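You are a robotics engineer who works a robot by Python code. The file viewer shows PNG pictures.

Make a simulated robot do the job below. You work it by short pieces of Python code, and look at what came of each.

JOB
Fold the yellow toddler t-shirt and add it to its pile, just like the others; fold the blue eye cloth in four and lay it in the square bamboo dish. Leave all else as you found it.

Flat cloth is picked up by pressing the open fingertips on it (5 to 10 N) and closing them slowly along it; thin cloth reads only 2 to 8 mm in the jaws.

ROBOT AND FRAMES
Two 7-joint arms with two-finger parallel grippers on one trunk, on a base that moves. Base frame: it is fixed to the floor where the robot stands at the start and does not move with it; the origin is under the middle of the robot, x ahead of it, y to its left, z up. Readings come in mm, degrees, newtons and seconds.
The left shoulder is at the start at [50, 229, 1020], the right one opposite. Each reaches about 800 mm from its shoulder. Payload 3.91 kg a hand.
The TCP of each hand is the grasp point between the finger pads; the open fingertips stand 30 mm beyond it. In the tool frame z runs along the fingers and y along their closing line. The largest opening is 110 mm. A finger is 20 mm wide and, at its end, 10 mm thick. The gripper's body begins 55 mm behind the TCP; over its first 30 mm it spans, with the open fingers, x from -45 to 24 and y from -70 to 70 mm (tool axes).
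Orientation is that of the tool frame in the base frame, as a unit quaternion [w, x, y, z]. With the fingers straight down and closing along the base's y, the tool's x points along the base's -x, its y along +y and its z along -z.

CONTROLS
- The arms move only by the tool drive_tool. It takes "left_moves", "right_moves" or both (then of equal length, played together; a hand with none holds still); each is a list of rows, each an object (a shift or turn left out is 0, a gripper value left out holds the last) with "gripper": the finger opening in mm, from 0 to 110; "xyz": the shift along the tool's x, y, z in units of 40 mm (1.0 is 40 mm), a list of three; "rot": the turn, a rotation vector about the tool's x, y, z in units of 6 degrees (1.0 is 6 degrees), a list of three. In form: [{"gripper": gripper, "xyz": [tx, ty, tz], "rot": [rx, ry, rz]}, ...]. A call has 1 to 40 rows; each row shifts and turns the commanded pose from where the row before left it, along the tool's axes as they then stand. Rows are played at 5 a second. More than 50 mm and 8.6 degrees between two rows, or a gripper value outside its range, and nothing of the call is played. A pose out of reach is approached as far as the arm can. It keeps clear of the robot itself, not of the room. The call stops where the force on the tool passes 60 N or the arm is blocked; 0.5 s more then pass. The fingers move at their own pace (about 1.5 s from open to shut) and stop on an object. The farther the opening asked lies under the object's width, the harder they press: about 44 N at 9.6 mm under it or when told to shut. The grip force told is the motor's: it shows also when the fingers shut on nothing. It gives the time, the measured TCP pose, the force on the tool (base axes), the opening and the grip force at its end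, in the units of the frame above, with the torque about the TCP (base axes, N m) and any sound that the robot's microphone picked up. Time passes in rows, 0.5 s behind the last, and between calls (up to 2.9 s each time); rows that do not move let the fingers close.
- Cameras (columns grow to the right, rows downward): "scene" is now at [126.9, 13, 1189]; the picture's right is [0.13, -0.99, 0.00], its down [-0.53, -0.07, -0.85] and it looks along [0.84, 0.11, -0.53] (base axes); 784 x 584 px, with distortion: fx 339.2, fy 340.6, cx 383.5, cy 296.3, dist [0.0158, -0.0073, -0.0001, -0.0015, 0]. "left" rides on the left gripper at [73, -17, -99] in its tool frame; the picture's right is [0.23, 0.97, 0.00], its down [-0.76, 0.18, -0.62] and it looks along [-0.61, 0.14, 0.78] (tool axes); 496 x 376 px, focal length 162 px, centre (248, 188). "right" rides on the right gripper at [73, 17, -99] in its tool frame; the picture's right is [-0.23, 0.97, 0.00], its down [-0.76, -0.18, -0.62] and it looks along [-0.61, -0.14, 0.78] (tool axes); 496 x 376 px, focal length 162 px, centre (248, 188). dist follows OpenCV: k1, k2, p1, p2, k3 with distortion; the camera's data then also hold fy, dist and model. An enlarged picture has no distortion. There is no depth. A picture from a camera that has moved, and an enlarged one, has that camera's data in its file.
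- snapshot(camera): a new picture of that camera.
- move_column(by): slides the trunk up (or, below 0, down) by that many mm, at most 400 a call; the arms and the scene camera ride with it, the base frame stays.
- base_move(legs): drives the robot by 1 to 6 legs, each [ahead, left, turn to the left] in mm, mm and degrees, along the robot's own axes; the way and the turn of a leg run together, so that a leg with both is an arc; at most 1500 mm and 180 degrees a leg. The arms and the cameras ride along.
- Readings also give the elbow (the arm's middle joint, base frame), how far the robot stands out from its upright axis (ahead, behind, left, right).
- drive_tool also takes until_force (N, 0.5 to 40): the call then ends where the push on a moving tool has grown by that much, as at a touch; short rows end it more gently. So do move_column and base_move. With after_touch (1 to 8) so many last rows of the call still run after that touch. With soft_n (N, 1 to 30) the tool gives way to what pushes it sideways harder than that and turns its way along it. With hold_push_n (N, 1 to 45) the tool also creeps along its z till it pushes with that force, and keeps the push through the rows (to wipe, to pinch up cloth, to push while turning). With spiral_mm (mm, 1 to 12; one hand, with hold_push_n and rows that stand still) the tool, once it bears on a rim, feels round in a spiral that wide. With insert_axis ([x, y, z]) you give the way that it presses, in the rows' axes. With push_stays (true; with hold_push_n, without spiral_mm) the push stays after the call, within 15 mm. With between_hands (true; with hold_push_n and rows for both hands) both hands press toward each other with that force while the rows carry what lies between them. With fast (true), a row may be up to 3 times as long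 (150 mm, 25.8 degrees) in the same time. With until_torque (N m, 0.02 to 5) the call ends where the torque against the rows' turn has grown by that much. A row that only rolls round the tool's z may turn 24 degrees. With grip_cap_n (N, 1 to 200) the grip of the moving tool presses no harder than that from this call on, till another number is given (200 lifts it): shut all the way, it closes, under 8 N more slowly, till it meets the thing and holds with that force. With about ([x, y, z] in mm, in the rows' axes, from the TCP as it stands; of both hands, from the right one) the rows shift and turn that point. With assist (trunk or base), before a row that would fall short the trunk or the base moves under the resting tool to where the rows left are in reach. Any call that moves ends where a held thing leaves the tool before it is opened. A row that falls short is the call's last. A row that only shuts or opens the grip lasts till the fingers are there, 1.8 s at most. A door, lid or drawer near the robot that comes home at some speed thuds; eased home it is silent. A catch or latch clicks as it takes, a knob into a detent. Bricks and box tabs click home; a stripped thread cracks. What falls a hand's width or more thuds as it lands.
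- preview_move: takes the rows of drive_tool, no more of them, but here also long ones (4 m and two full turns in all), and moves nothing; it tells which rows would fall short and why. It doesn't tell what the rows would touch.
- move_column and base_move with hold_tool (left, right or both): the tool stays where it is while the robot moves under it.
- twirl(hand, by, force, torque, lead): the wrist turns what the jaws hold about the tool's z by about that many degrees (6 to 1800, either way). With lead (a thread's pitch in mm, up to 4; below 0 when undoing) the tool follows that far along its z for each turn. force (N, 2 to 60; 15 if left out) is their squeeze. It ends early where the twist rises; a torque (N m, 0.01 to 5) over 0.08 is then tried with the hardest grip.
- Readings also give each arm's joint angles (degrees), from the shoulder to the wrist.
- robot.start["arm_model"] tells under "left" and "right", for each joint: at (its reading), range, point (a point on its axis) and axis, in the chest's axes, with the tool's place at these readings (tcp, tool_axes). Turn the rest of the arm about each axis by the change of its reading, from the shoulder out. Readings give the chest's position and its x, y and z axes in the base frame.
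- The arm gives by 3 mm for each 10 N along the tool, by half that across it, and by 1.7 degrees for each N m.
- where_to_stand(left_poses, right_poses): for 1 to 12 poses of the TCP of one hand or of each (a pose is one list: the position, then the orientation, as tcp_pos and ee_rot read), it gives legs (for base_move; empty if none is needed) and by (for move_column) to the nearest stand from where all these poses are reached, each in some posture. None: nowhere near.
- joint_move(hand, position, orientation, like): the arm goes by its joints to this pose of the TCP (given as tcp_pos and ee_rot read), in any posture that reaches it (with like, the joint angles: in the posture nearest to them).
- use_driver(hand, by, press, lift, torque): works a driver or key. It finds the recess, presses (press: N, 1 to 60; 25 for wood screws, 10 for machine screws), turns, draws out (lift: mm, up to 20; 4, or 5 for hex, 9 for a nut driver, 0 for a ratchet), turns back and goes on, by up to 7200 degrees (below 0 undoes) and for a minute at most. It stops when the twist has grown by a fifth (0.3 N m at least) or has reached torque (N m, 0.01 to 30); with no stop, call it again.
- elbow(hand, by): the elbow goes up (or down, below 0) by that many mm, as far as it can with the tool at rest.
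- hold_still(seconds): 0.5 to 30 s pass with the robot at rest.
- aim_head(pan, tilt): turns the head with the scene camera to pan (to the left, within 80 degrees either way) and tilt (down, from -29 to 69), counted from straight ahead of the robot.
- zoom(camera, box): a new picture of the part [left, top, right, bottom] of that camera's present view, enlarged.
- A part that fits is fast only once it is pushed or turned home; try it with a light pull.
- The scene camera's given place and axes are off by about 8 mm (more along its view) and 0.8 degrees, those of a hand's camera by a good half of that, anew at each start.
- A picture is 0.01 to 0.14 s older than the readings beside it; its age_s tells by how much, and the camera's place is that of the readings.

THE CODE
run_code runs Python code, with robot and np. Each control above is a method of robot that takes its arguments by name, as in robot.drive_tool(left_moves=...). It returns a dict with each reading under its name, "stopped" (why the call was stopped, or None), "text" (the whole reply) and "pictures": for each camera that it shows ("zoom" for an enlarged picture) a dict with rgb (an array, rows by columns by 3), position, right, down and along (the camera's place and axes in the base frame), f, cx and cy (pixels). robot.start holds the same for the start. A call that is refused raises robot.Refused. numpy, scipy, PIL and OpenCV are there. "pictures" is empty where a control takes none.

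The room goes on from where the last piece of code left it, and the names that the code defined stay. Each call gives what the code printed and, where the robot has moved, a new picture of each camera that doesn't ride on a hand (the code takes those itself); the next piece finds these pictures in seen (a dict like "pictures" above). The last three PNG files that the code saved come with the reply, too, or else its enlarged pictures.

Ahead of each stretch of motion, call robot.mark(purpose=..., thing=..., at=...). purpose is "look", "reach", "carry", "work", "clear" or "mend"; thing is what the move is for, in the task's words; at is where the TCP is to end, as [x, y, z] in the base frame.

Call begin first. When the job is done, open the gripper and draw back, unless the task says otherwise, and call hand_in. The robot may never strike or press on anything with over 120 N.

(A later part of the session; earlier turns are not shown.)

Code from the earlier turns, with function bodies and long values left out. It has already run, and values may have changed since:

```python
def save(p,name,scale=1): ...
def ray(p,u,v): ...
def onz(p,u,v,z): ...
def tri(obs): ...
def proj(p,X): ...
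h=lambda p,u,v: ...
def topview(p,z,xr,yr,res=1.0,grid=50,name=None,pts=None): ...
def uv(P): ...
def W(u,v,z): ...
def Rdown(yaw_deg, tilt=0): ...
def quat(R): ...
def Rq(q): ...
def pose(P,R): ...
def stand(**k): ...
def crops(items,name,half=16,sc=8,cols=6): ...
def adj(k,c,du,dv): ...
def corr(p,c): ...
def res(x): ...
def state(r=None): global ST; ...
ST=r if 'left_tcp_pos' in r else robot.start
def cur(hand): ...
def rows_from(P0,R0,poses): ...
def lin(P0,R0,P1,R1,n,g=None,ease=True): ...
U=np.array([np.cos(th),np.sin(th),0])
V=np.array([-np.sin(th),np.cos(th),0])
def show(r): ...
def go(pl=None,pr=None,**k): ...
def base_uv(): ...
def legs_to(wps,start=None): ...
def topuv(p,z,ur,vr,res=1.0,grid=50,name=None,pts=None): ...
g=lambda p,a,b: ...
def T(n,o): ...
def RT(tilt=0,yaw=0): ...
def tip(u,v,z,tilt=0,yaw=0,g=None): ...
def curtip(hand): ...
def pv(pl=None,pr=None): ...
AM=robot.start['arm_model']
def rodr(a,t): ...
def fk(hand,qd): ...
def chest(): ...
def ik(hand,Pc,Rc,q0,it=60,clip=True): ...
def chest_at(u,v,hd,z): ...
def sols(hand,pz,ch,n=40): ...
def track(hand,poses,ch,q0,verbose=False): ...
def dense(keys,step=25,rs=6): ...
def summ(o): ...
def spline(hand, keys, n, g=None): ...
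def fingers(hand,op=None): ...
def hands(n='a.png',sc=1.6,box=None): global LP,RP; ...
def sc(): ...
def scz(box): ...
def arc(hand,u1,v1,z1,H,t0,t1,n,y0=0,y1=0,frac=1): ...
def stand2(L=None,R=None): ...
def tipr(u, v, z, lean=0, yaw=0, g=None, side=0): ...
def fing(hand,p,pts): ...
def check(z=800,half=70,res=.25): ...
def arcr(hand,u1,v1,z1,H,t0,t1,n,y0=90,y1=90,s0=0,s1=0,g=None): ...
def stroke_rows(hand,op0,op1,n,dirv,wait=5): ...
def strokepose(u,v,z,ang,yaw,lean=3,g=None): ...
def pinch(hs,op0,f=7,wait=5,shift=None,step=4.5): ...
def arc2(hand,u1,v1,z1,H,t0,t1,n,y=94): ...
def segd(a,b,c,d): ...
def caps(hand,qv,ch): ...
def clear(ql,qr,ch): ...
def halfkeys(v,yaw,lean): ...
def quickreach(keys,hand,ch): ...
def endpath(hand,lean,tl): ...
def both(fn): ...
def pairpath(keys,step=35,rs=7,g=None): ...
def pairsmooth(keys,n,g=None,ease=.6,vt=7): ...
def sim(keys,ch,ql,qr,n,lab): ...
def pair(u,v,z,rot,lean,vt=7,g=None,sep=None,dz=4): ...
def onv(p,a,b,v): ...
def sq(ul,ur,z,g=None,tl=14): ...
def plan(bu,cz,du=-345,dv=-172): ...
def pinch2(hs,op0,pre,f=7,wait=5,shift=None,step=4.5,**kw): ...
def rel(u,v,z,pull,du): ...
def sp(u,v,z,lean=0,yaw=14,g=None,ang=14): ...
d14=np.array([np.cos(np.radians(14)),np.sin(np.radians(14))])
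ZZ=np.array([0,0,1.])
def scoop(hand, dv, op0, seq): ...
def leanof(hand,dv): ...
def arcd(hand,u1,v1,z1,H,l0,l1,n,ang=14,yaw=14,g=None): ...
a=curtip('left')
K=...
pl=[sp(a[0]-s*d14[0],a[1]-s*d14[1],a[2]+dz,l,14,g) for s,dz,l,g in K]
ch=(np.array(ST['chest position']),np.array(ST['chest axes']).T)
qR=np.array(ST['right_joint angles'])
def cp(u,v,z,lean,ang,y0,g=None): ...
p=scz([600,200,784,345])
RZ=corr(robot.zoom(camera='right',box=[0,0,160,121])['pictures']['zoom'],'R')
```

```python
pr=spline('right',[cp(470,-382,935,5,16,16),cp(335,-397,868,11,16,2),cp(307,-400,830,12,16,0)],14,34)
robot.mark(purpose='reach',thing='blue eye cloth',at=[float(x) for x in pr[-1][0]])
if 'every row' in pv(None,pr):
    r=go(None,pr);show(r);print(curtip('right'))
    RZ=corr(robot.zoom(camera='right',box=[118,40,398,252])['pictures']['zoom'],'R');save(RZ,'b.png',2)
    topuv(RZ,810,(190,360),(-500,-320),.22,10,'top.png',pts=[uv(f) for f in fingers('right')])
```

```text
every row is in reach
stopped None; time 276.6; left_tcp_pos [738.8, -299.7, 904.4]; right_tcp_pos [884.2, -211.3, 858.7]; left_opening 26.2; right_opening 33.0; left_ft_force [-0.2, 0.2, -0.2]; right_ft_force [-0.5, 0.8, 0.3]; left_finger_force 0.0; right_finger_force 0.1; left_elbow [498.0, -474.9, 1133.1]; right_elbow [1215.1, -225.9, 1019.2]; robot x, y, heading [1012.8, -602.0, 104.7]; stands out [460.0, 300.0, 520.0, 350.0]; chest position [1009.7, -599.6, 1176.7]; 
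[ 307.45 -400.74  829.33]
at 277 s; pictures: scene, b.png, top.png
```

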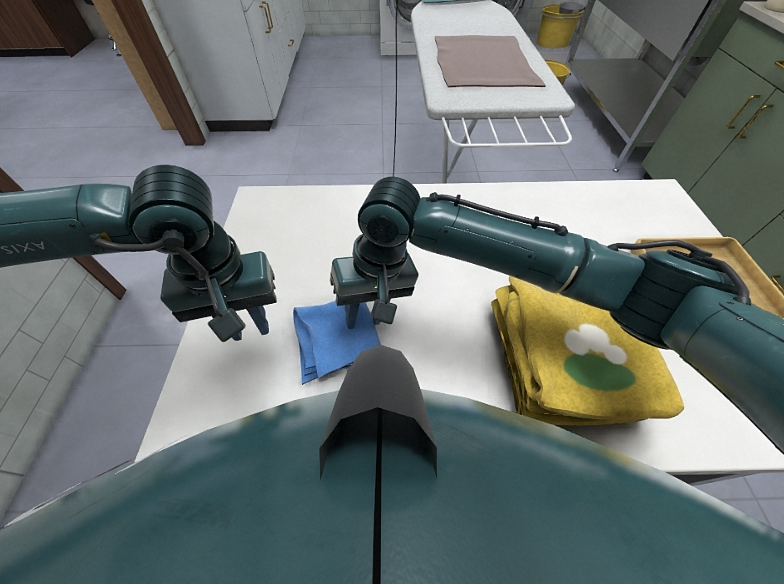

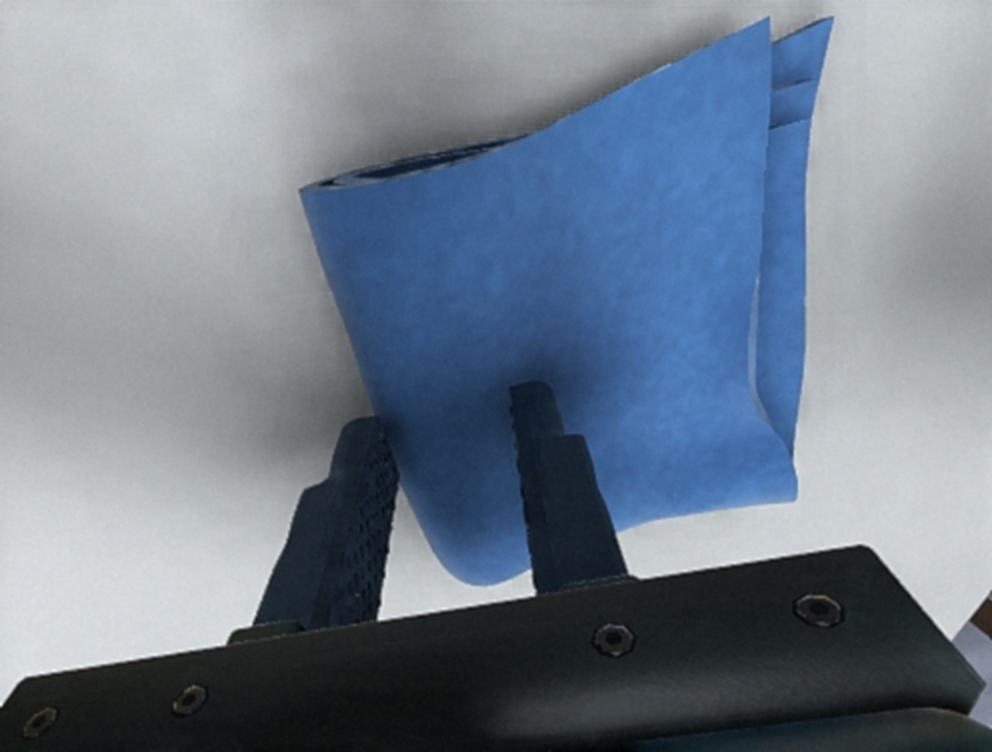

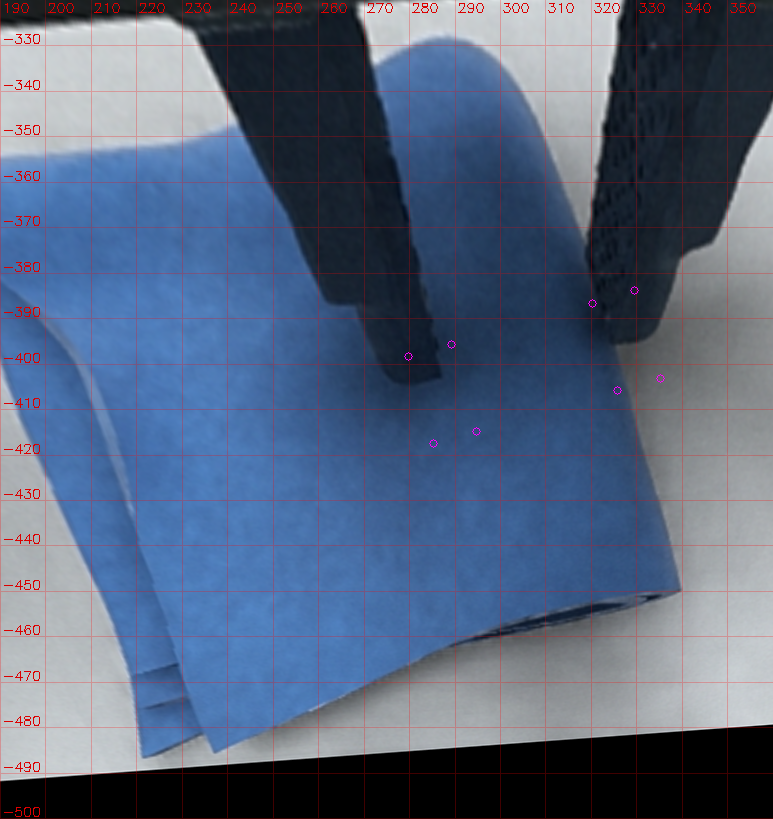

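```python
d16=np.array([np.cos(np.radians(16)),np.sin(np.radians(16))]);n16=np.array([-d16[1],d16[0]]);dv16=U*d16[0]+V*d16[1]
a=curtip('right');t=a[:2]+7.5*d16+5*n16
pr=[cp(*(a[:2]+6*d16+4*n16),826,12,16,0),cp(*t,820,12,16,0),cp(*t,816,12,16,0)]
pr+=[pr[-1]]*3
robot.mark(purpose='reach',thing='blue eye cloth',at=[float(x) for x in cp(*t,808,12,16,0)[0]])
r=go(None,pr,hold_push_n=8);show(r);print(curtip('right'),r['right_moment'],leanof('right',dv16))
F=np.array(r['right_ft_force']);M=np.array(r['right_moment']);ax=np.cross(dv16,ZZ)
print('Fd',F@dv16,'Fz',F[2],'M',M@ax,'x from tip centre',((M@ax-.03*F@dv16)/F[2])*1000+6)
RZ=corr(robot.zoom(camera='right',box=[118,40,398,252])['pictures']['zoom'],'R');save(RZ,'b.png',2)
LZ=corr(robot.zoom(camera='left',box=[40,30,240,182])['pictures']['zoom'],'L');save(LZ,'c.png',2)
```

```text
stopped None; time 277.9; left_tcp_pos [738.8, -300.2, 904.5]; right_tcp_pos [886.6, -204.0, 838.6]; left_opening 26.2; right_opening 32.6; left_ft_force [-0.2, 0.2, -0.2]; right_ft_force [1.1, 0.1, 6.0]; left_finger_force 0.2; right_finger_force 0.0; left_elbow [497.9, -476.1, 1132.8]; right_elbow [1218.0, -230.0, 1012.1]; robot x, y, heading [1012.9, -602.0, 104.7]; stands out [470.0, 300.0, 520.0, 350.0]; chest position [1009.9, -599.9, 1176.8]; 
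[ 311.28 -394.27  809.3 ] [-0.11, -0.04, 0.04] 12.4040606947583
Fd 0.9950683365230266 Fz 6.0 M -0.022204634620182875 x from tip centre -2.6761141193122793
at 278 s; pictures: scene, b.png, c.png
```

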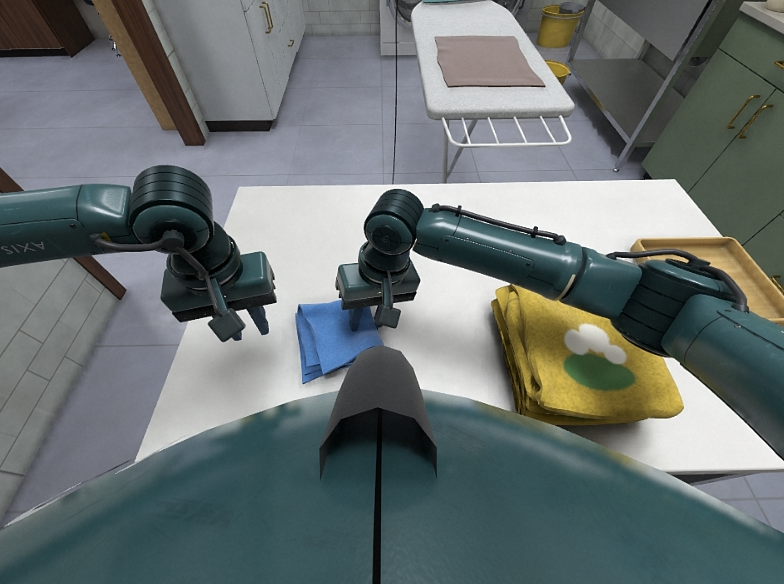

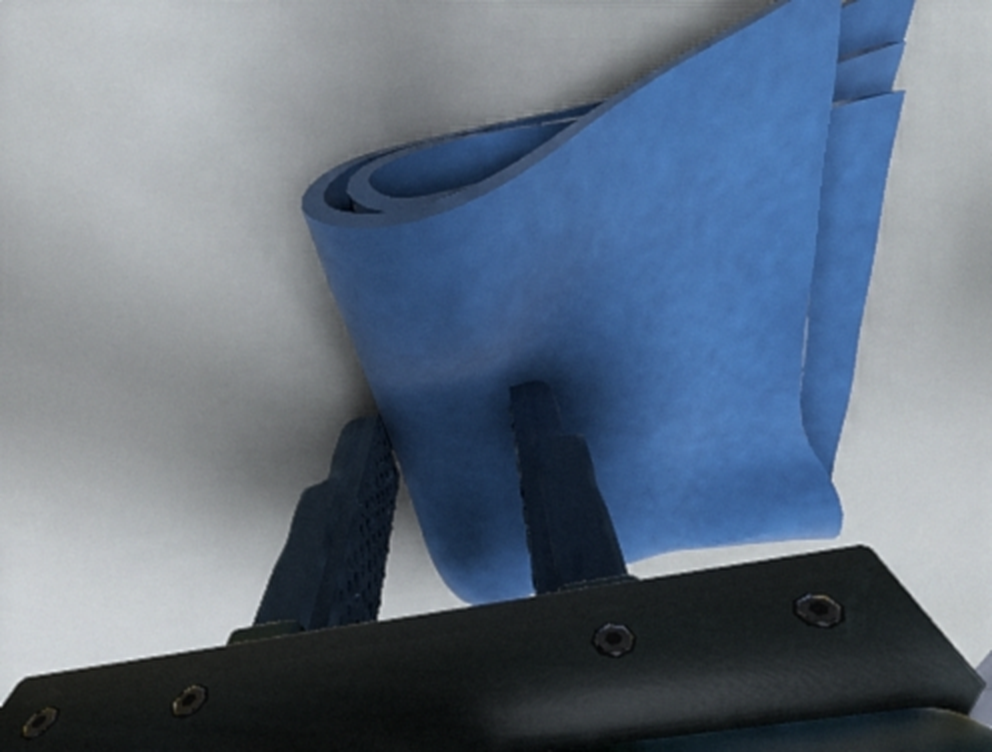

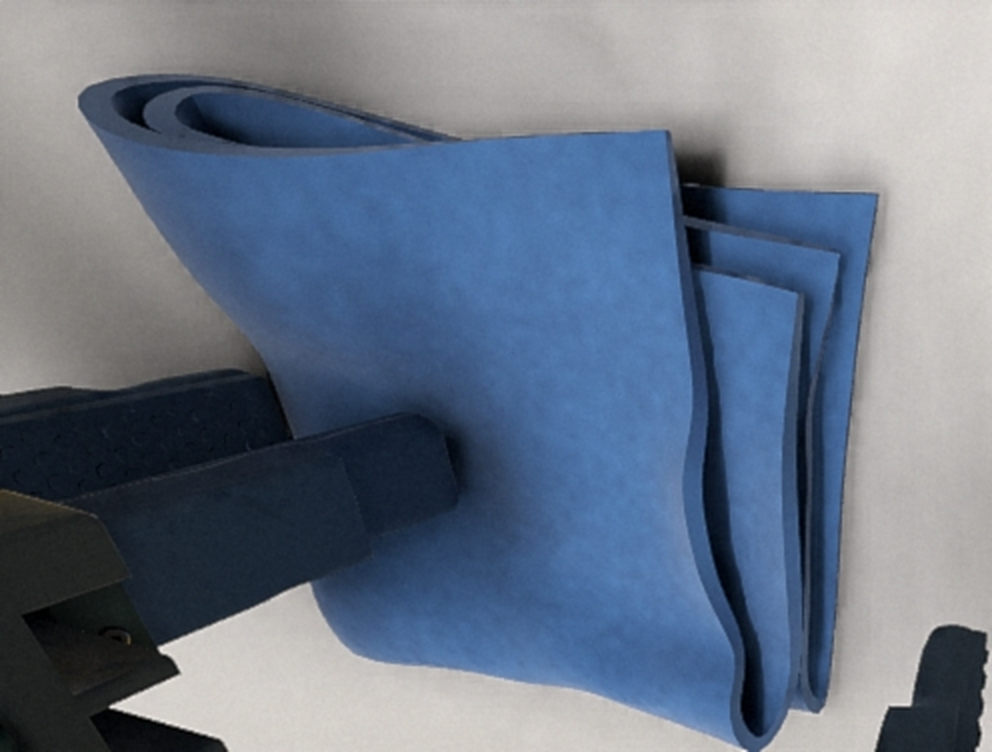

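```python
ops=[33,30,27,24,21,18,16,16,16,16]
gs=[None,None,29,25,21,17,13,0,0,0]
seq=[(min(18,np.degrees(np.arcsin(8.6/(o+10))))-12,o,g) for o,g in zip(ops,gs)]
pr=scoop('right',dv16,33,seq)
robot.mark(purpose='work',thing='blue eye cloth',at=[float(x) for x in pr[-1][0]])
r=go(None,pr,hold_push_n=8,grip_cap_n=25);show(r);print(curtip('right'),r['right_moment'],leanof('right',dv16))
RZ=corr(robot.zoom(camera='right',box=[118,40,398,252])['pictures']['zoom'],'R');save(RZ,'b.png',2)
LZ=corr(robot.zoom(camera='left',box=[40,30,240,182])['pictures']['zoom'],'L');save(LZ,'c.png',2)
```

```text
stopped None; time 280.8; left_tcp_pos [738.8, -300.3, 904.5]; right_tcp_pos [880.9, -206.7, 839.0]; left_opening 26.2; right_opening 8.8; left_ft_force [-0.1, 0.2, -0.2]; right_ft_force [-0.5, 1.3, 8.4]; left_finger_force 0.1; right_finger_force 21.9; left_elbow [497.9, -476.1, 1132.8]; right_elbow [1227.1, -235.9, 1004.0]; robot x, y, heading [1012.8, -602.0, 104.7]; stands out [470.0, 300.0, 520.0, 360.0]; chest position [1009.8, -600.0, 1176.7]; 
[ 302.15 -396.2   810.54] [-0.15, 0.0, 0.04] 18.407374885189384
at 281 s; pictures: scene, b.png, c.png
```

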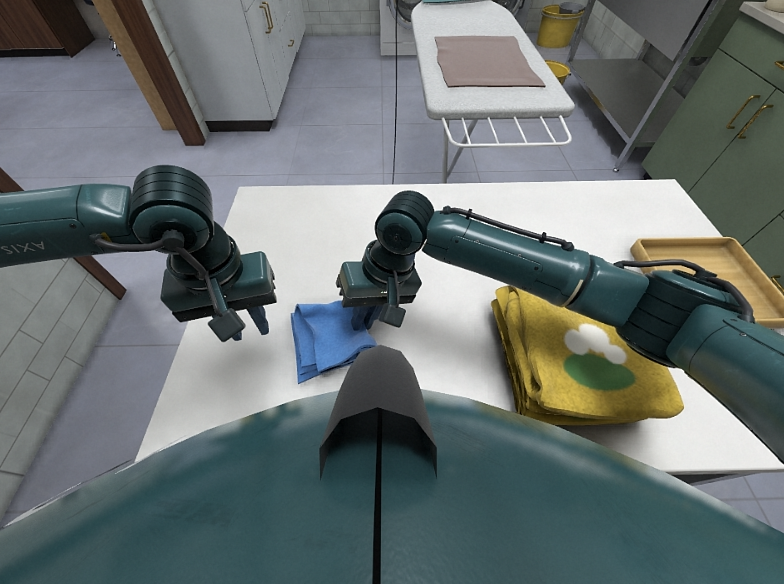

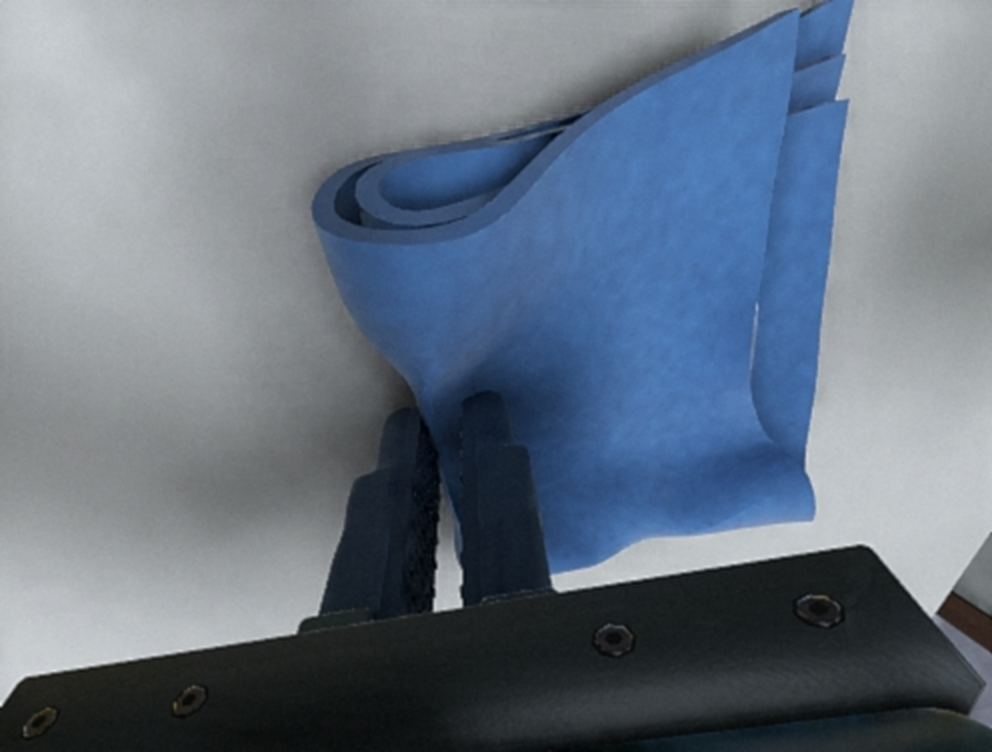

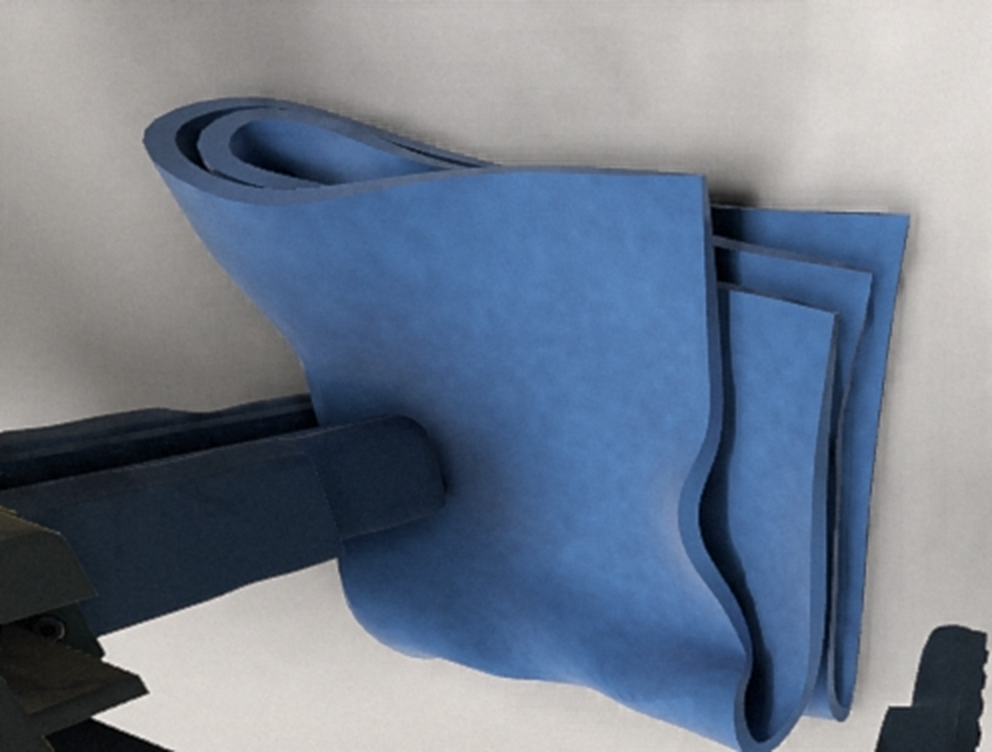

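```python
a=curtip('right')
pr=spline('right',[cp(a[0]-4,a[1]-1,850,18,16,0),cp(312,-388,915,18,10,0),cp(345,-370,975,18,-2,0)],10,0)
robot.mark(purpose='carry',thing='blue eye cloth',at=[float(x) for x in cp(918,-356,820,25,-90,0)[0]])
if 'every row' in pv(None,pr):
    r=go(None,pr);show(r);print(curtip('right'))
    RZ=corr(robot.snapshot(camera='right')['pictures']['right'],'R');save(RZ,'b.png',2)
    LZ=corr(robot.snapshot(camera='left')['pictures']['left'],'L');save(LZ,'c.png',2)
    SP=scz([290,190,490,340]);save(SP,'a.png',1.2)
```

```text
every row is in reach
stopped None; time 283.2; left_tcp_pos [738.6, -300.0, 904.4]; right_tcp_pos [915.8, -173.2, 1000.5]; left_opening 26.2; right_opening 6.5; left_ft_force [-0.1, 0.3, -0.1]; right_ft_force [-0.5, 1.0, -0.2]; left_finger_force 0.1; right_finger_force 22.2; left_elbow [497.9, -476.1, 1132.8]; right_elbow [1246.9, -204.0, 1069.1]; robot x, y, heading [1012.9, -602.0, 104.7]; stands out [480.0, 300.0, 520.0, 390.0]; chest position [1009.6, -599.5, 1176.7]; 
[ 344.56 -370.15  971.91]
at 284 s; pictures: scene, b.png, c.png, a.png
```

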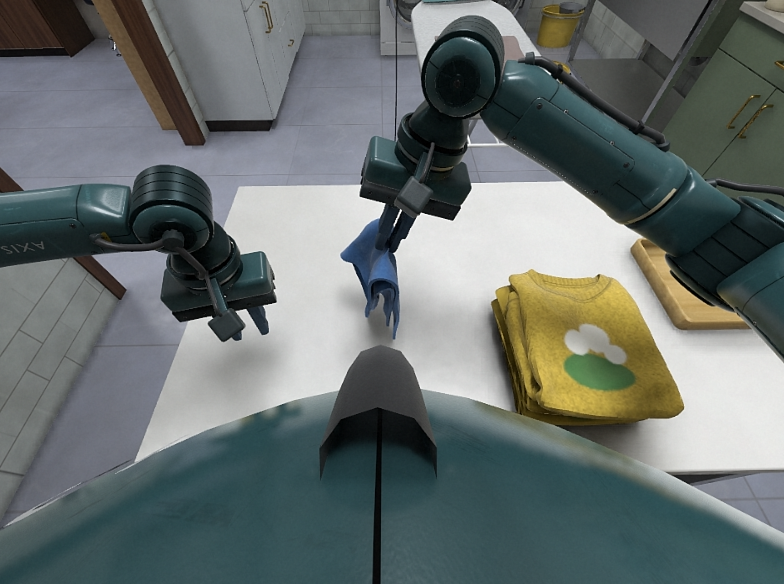

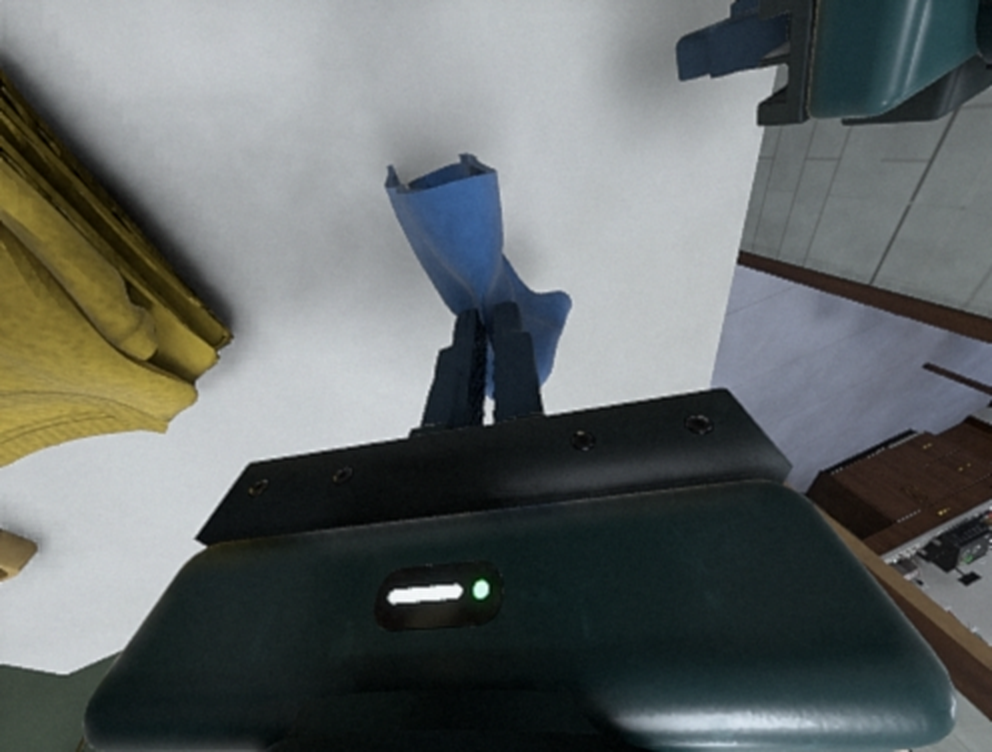

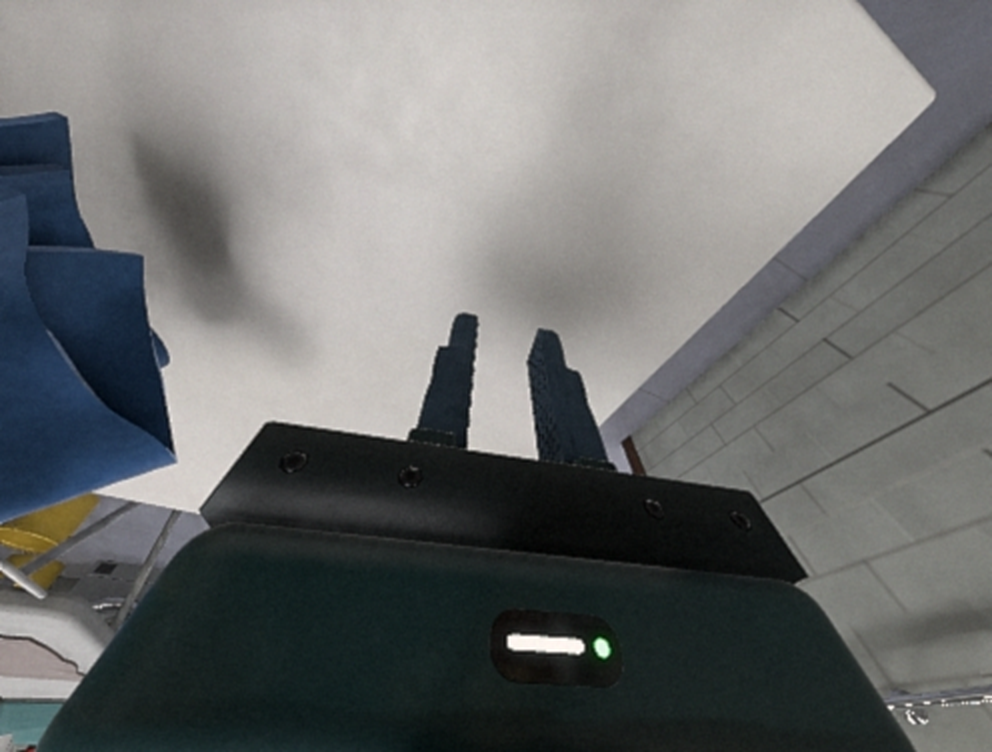

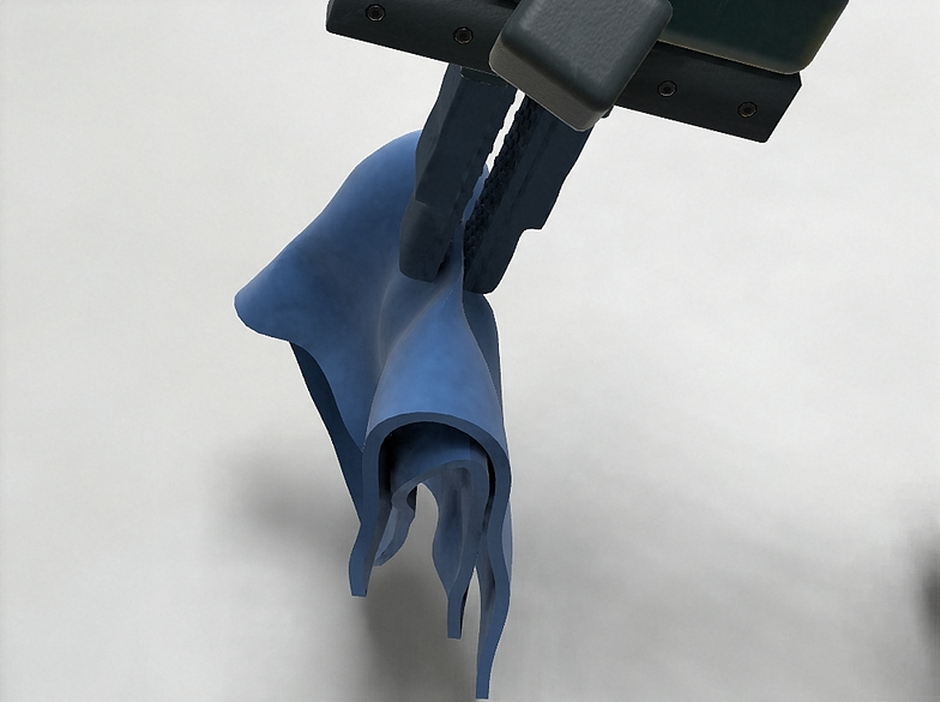

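```python
LZ=corr(robot.zoom(camera='left',box=[0,30,300,300])['pictures']['zoom'],'L');save(LZ,'c.png',2)
RZ=corr(robot.zoom(camera='right',box=[170,60,330,212])['pictures']['zoom'],'R');save(RZ,'b.png',2)
SP=scz([320,205,450,350]);save(SP,'a.png',1.6)
print(LZ['rgb'].shape,RZ['rgb'].shape,SP['rgb'].shape,uv(LZ['position']),uv(RZ['position']),uv(SP['position']))
```

```text
(376, 496, 3) (376, 496, 3) (585, 784, 3) [ 188.58 -515.57 1001.67] [ 363.77 -439.7  1099.74] [ 335.99 -693.98 1297.96]
at 285 s; pictures: c.png, b.png, a.png
```

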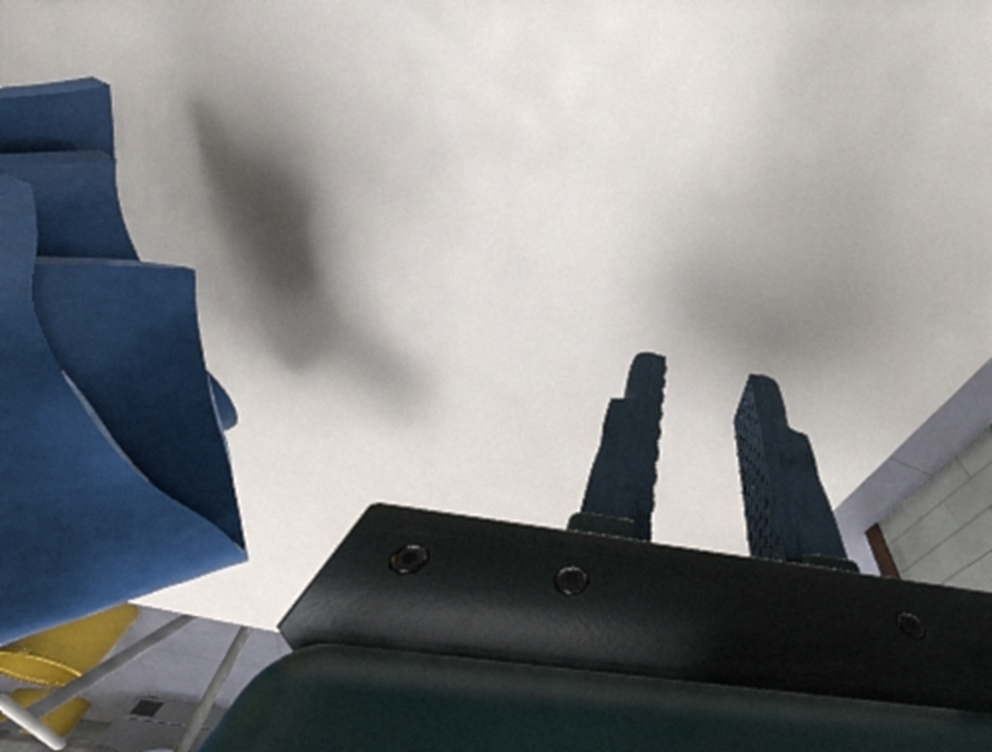

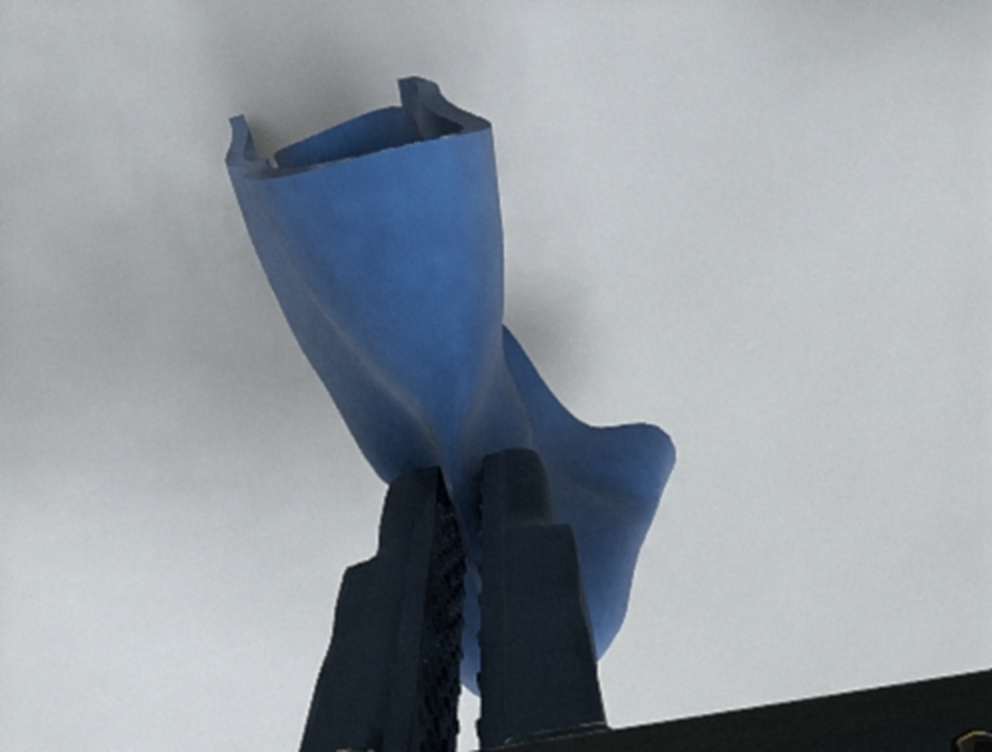

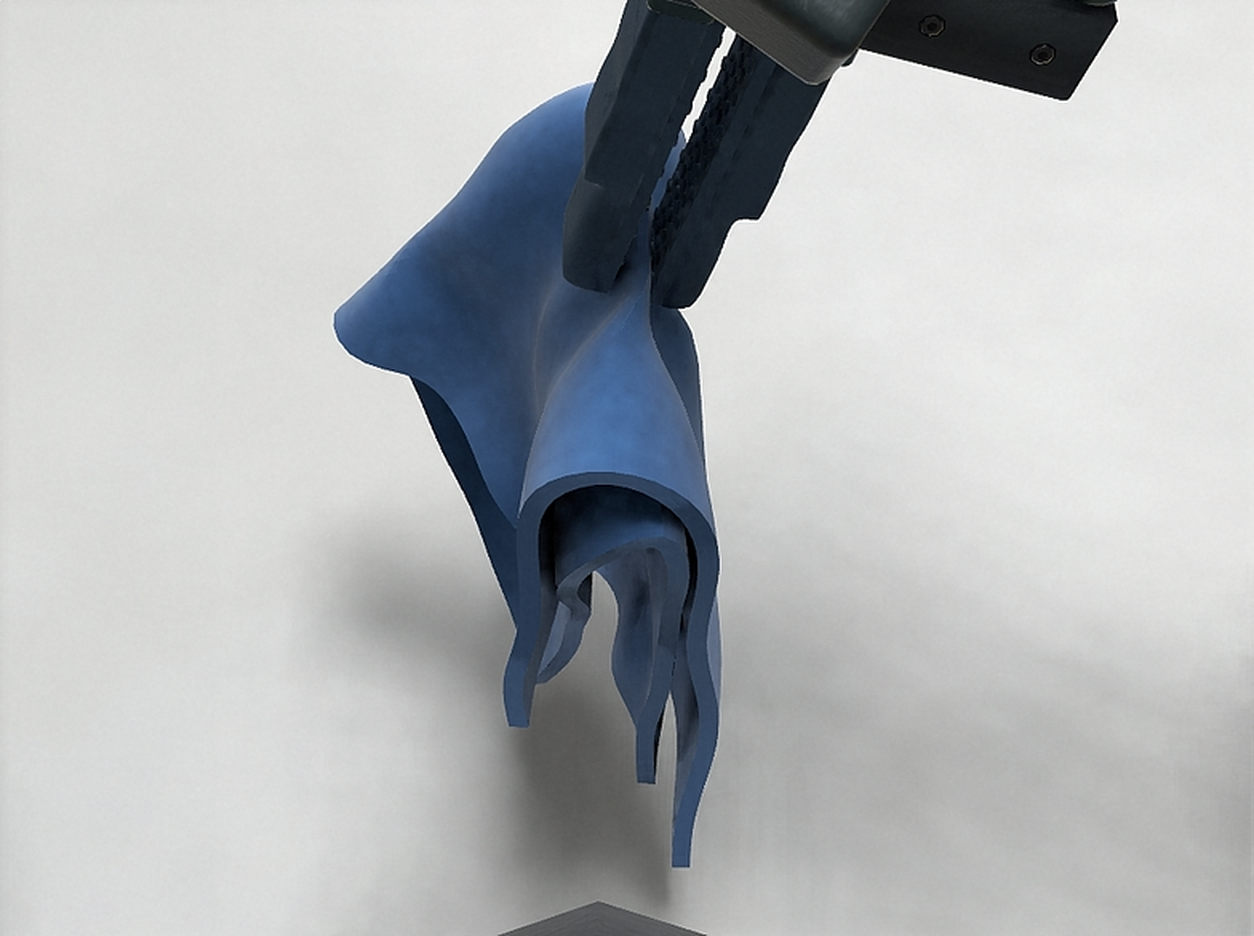

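```python
for nme,s,l in(('bottom',(681,866),(103,80)),('second',(647,783),(110,155)),('third',(541,683),(195,268)),('top',(518,726),(22,182)),('top far corner',(336,322),(245,558))):
    T(nme,[(SP,s[0]/1.6,s[1]/1.6),(LZ,l[0]/2,l[1]/2)])
T('bottom',[(SP,681/1.6,866/1.6),(RZ,237/2,118/2)])
T('top',[(SP,518/1.6,726/1.6),(RZ,408/2,79/2)])
T('top far',[(SP,336/1.6,322/1.6),(RZ,672/2,445/2)])
T('fold near',[(SP,612/1.6,473/1.6),(RZ,350/2,163/2)])
```

```text
bottom [ 350.14 -434.69  822.45] [1.6, 1.6]
second [ 342.02 -418.41  834.95] [1.7, 1.7]
third [ 316.23 -395.74  844.81] [1.2, 1.2]
top [ 313.06 -433.95  886.71] [1.6, 1.6]
top far corner [ 268.29 -330.88  904.96] [0.7, 0.7]
bottom [ 351.99 -427.11  804.66] [1.5, 1.5]
top [ 313.24 -426.09  870.51] [1.0, 1.0]
top far [ 265.72 -314.32  885.74] [0.4, 0.4]
fold near [ 339.97 -422.68  956.89] [5.2, 5.2]
at 285 s; pictures: none, as the robot has not moved
```

```python
pr=spline('right',[cp(440,-315,1035,18,-15,0),cp(600,-268,1056,19,-42,0),cp(780,-250,1040,22,-72,0),cp(895,-247,1003,24,-88,0),cp(921,-247,984,25,-90,0)],30,0)
robot.mark(purpose='carry',thing='blue eye cloth',at=[float(x) for x in cp(921,-345,824,28,-90,0)[0]])
if 'every row' in pv(None,pr):
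    r=go(None,pr);show(r);print(curtip('right'))
    RZ=corr(robot.snapshot(camera='right')['pictures']['right'],'R');save(RZ,'b.png',2)
    SP=scz([560,100,784,340]);save(SP,'a.png',1.6)
    topuv(RZ,827,(790,1060),(-450,-190),.3,20,'top.png')
```

```text
every row is in reach
stopped None; time 291.7; left_tcp_pos [738.7, -299.9, 904.4]; right_tcp_pos [1437.1, 77.8, 1008.8]; left_opening 26.2; right_opening 6.1; left_ft_force [-0.1, 0.2, -0.2]; right_ft_force [-0.1, 0.9, 0.1]; left_finger_force 0.0; right_finger_force 24.2; left_elbow [498.0, -476.2, 1134.1]; right_elbow [1448.9, -292.8, 1119.0]; robot x, y, heading [1012.9, -602.0, 104.7]; stands out [580.0, 300.0, 520.0, 620.0]; chest position [1009.8, -599.4, 1177.5]; 
[ 922.02 -249.43  981.57]
at 292 s; pictures: scene, b.png, a.png, top.png
```

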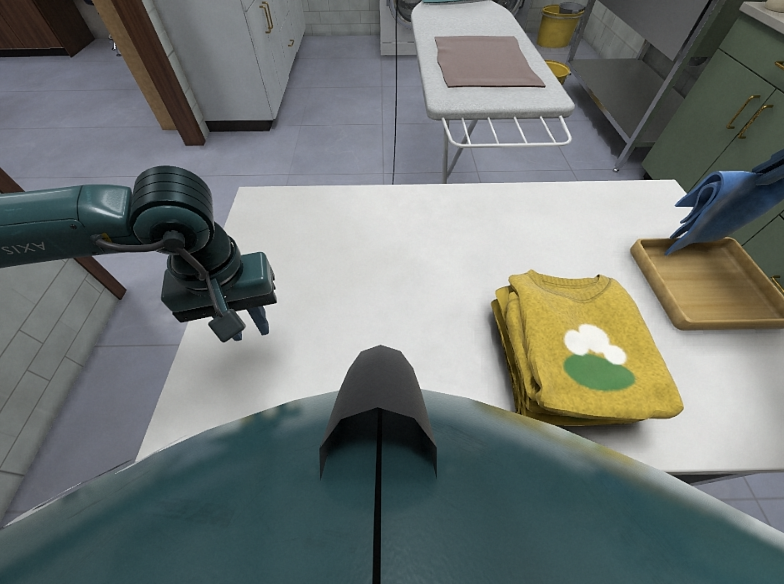

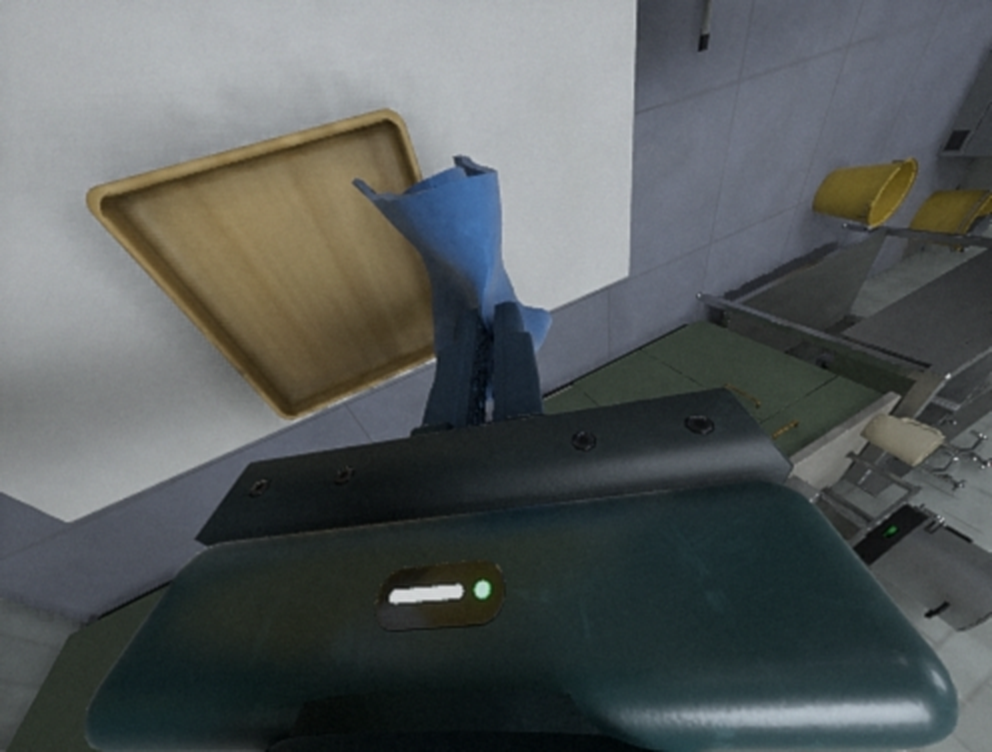

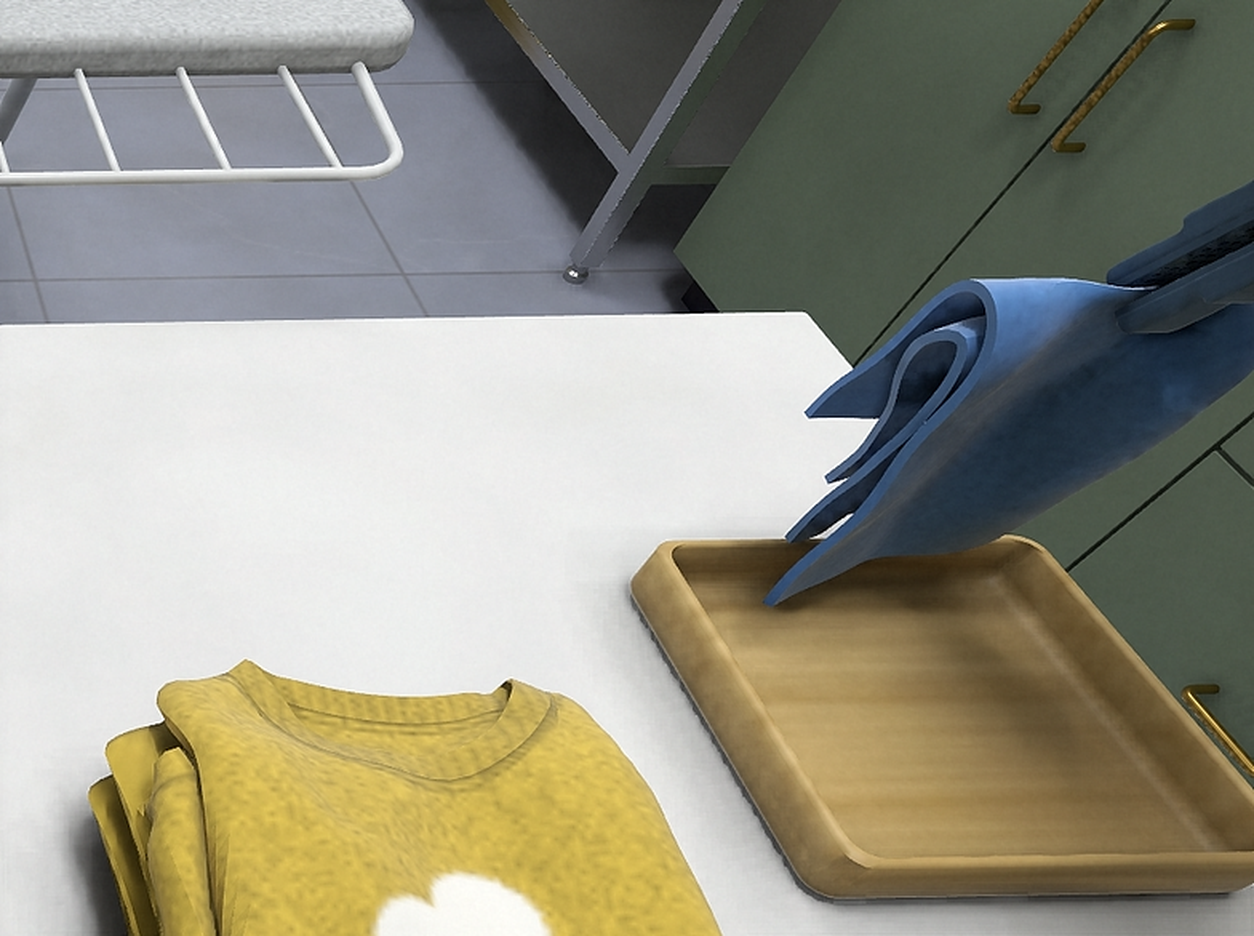

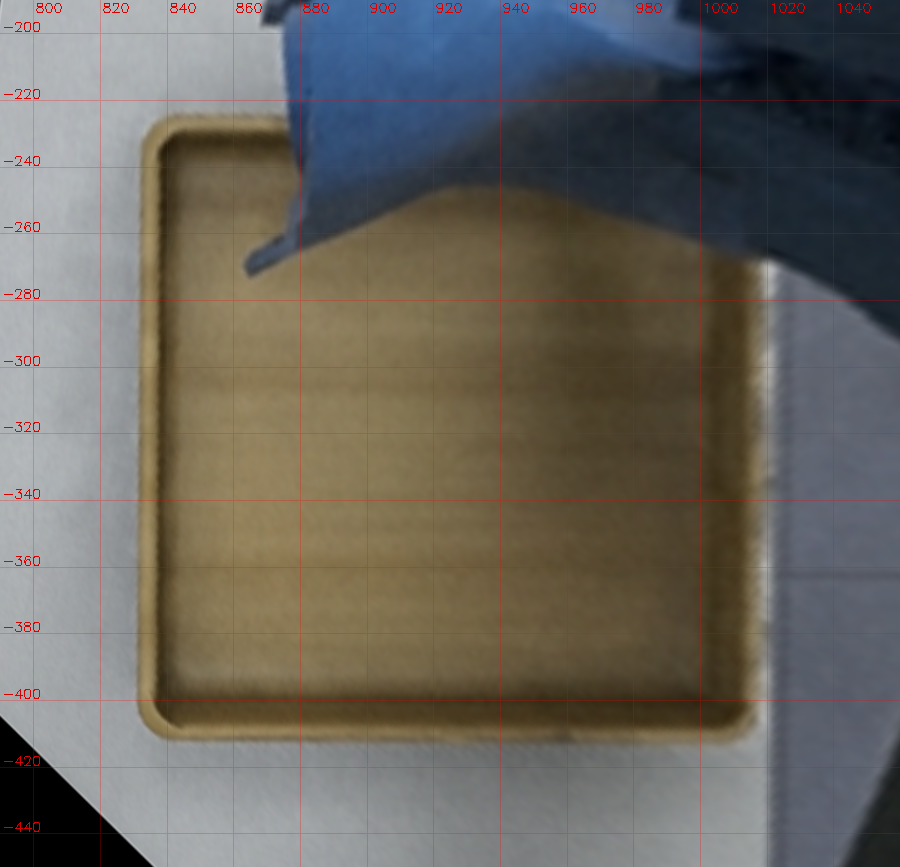

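```python
RZ=corr(robot.zoom(camera='right',box=[140,50,320,200])['pictures']['zoom'],'R');save(RZ,'b.png',2)
SP=scz([650,150,784,280]);save(SP,'a.png',1.6)
```

```text
at 293 s; pictures: b.png, a.png
```

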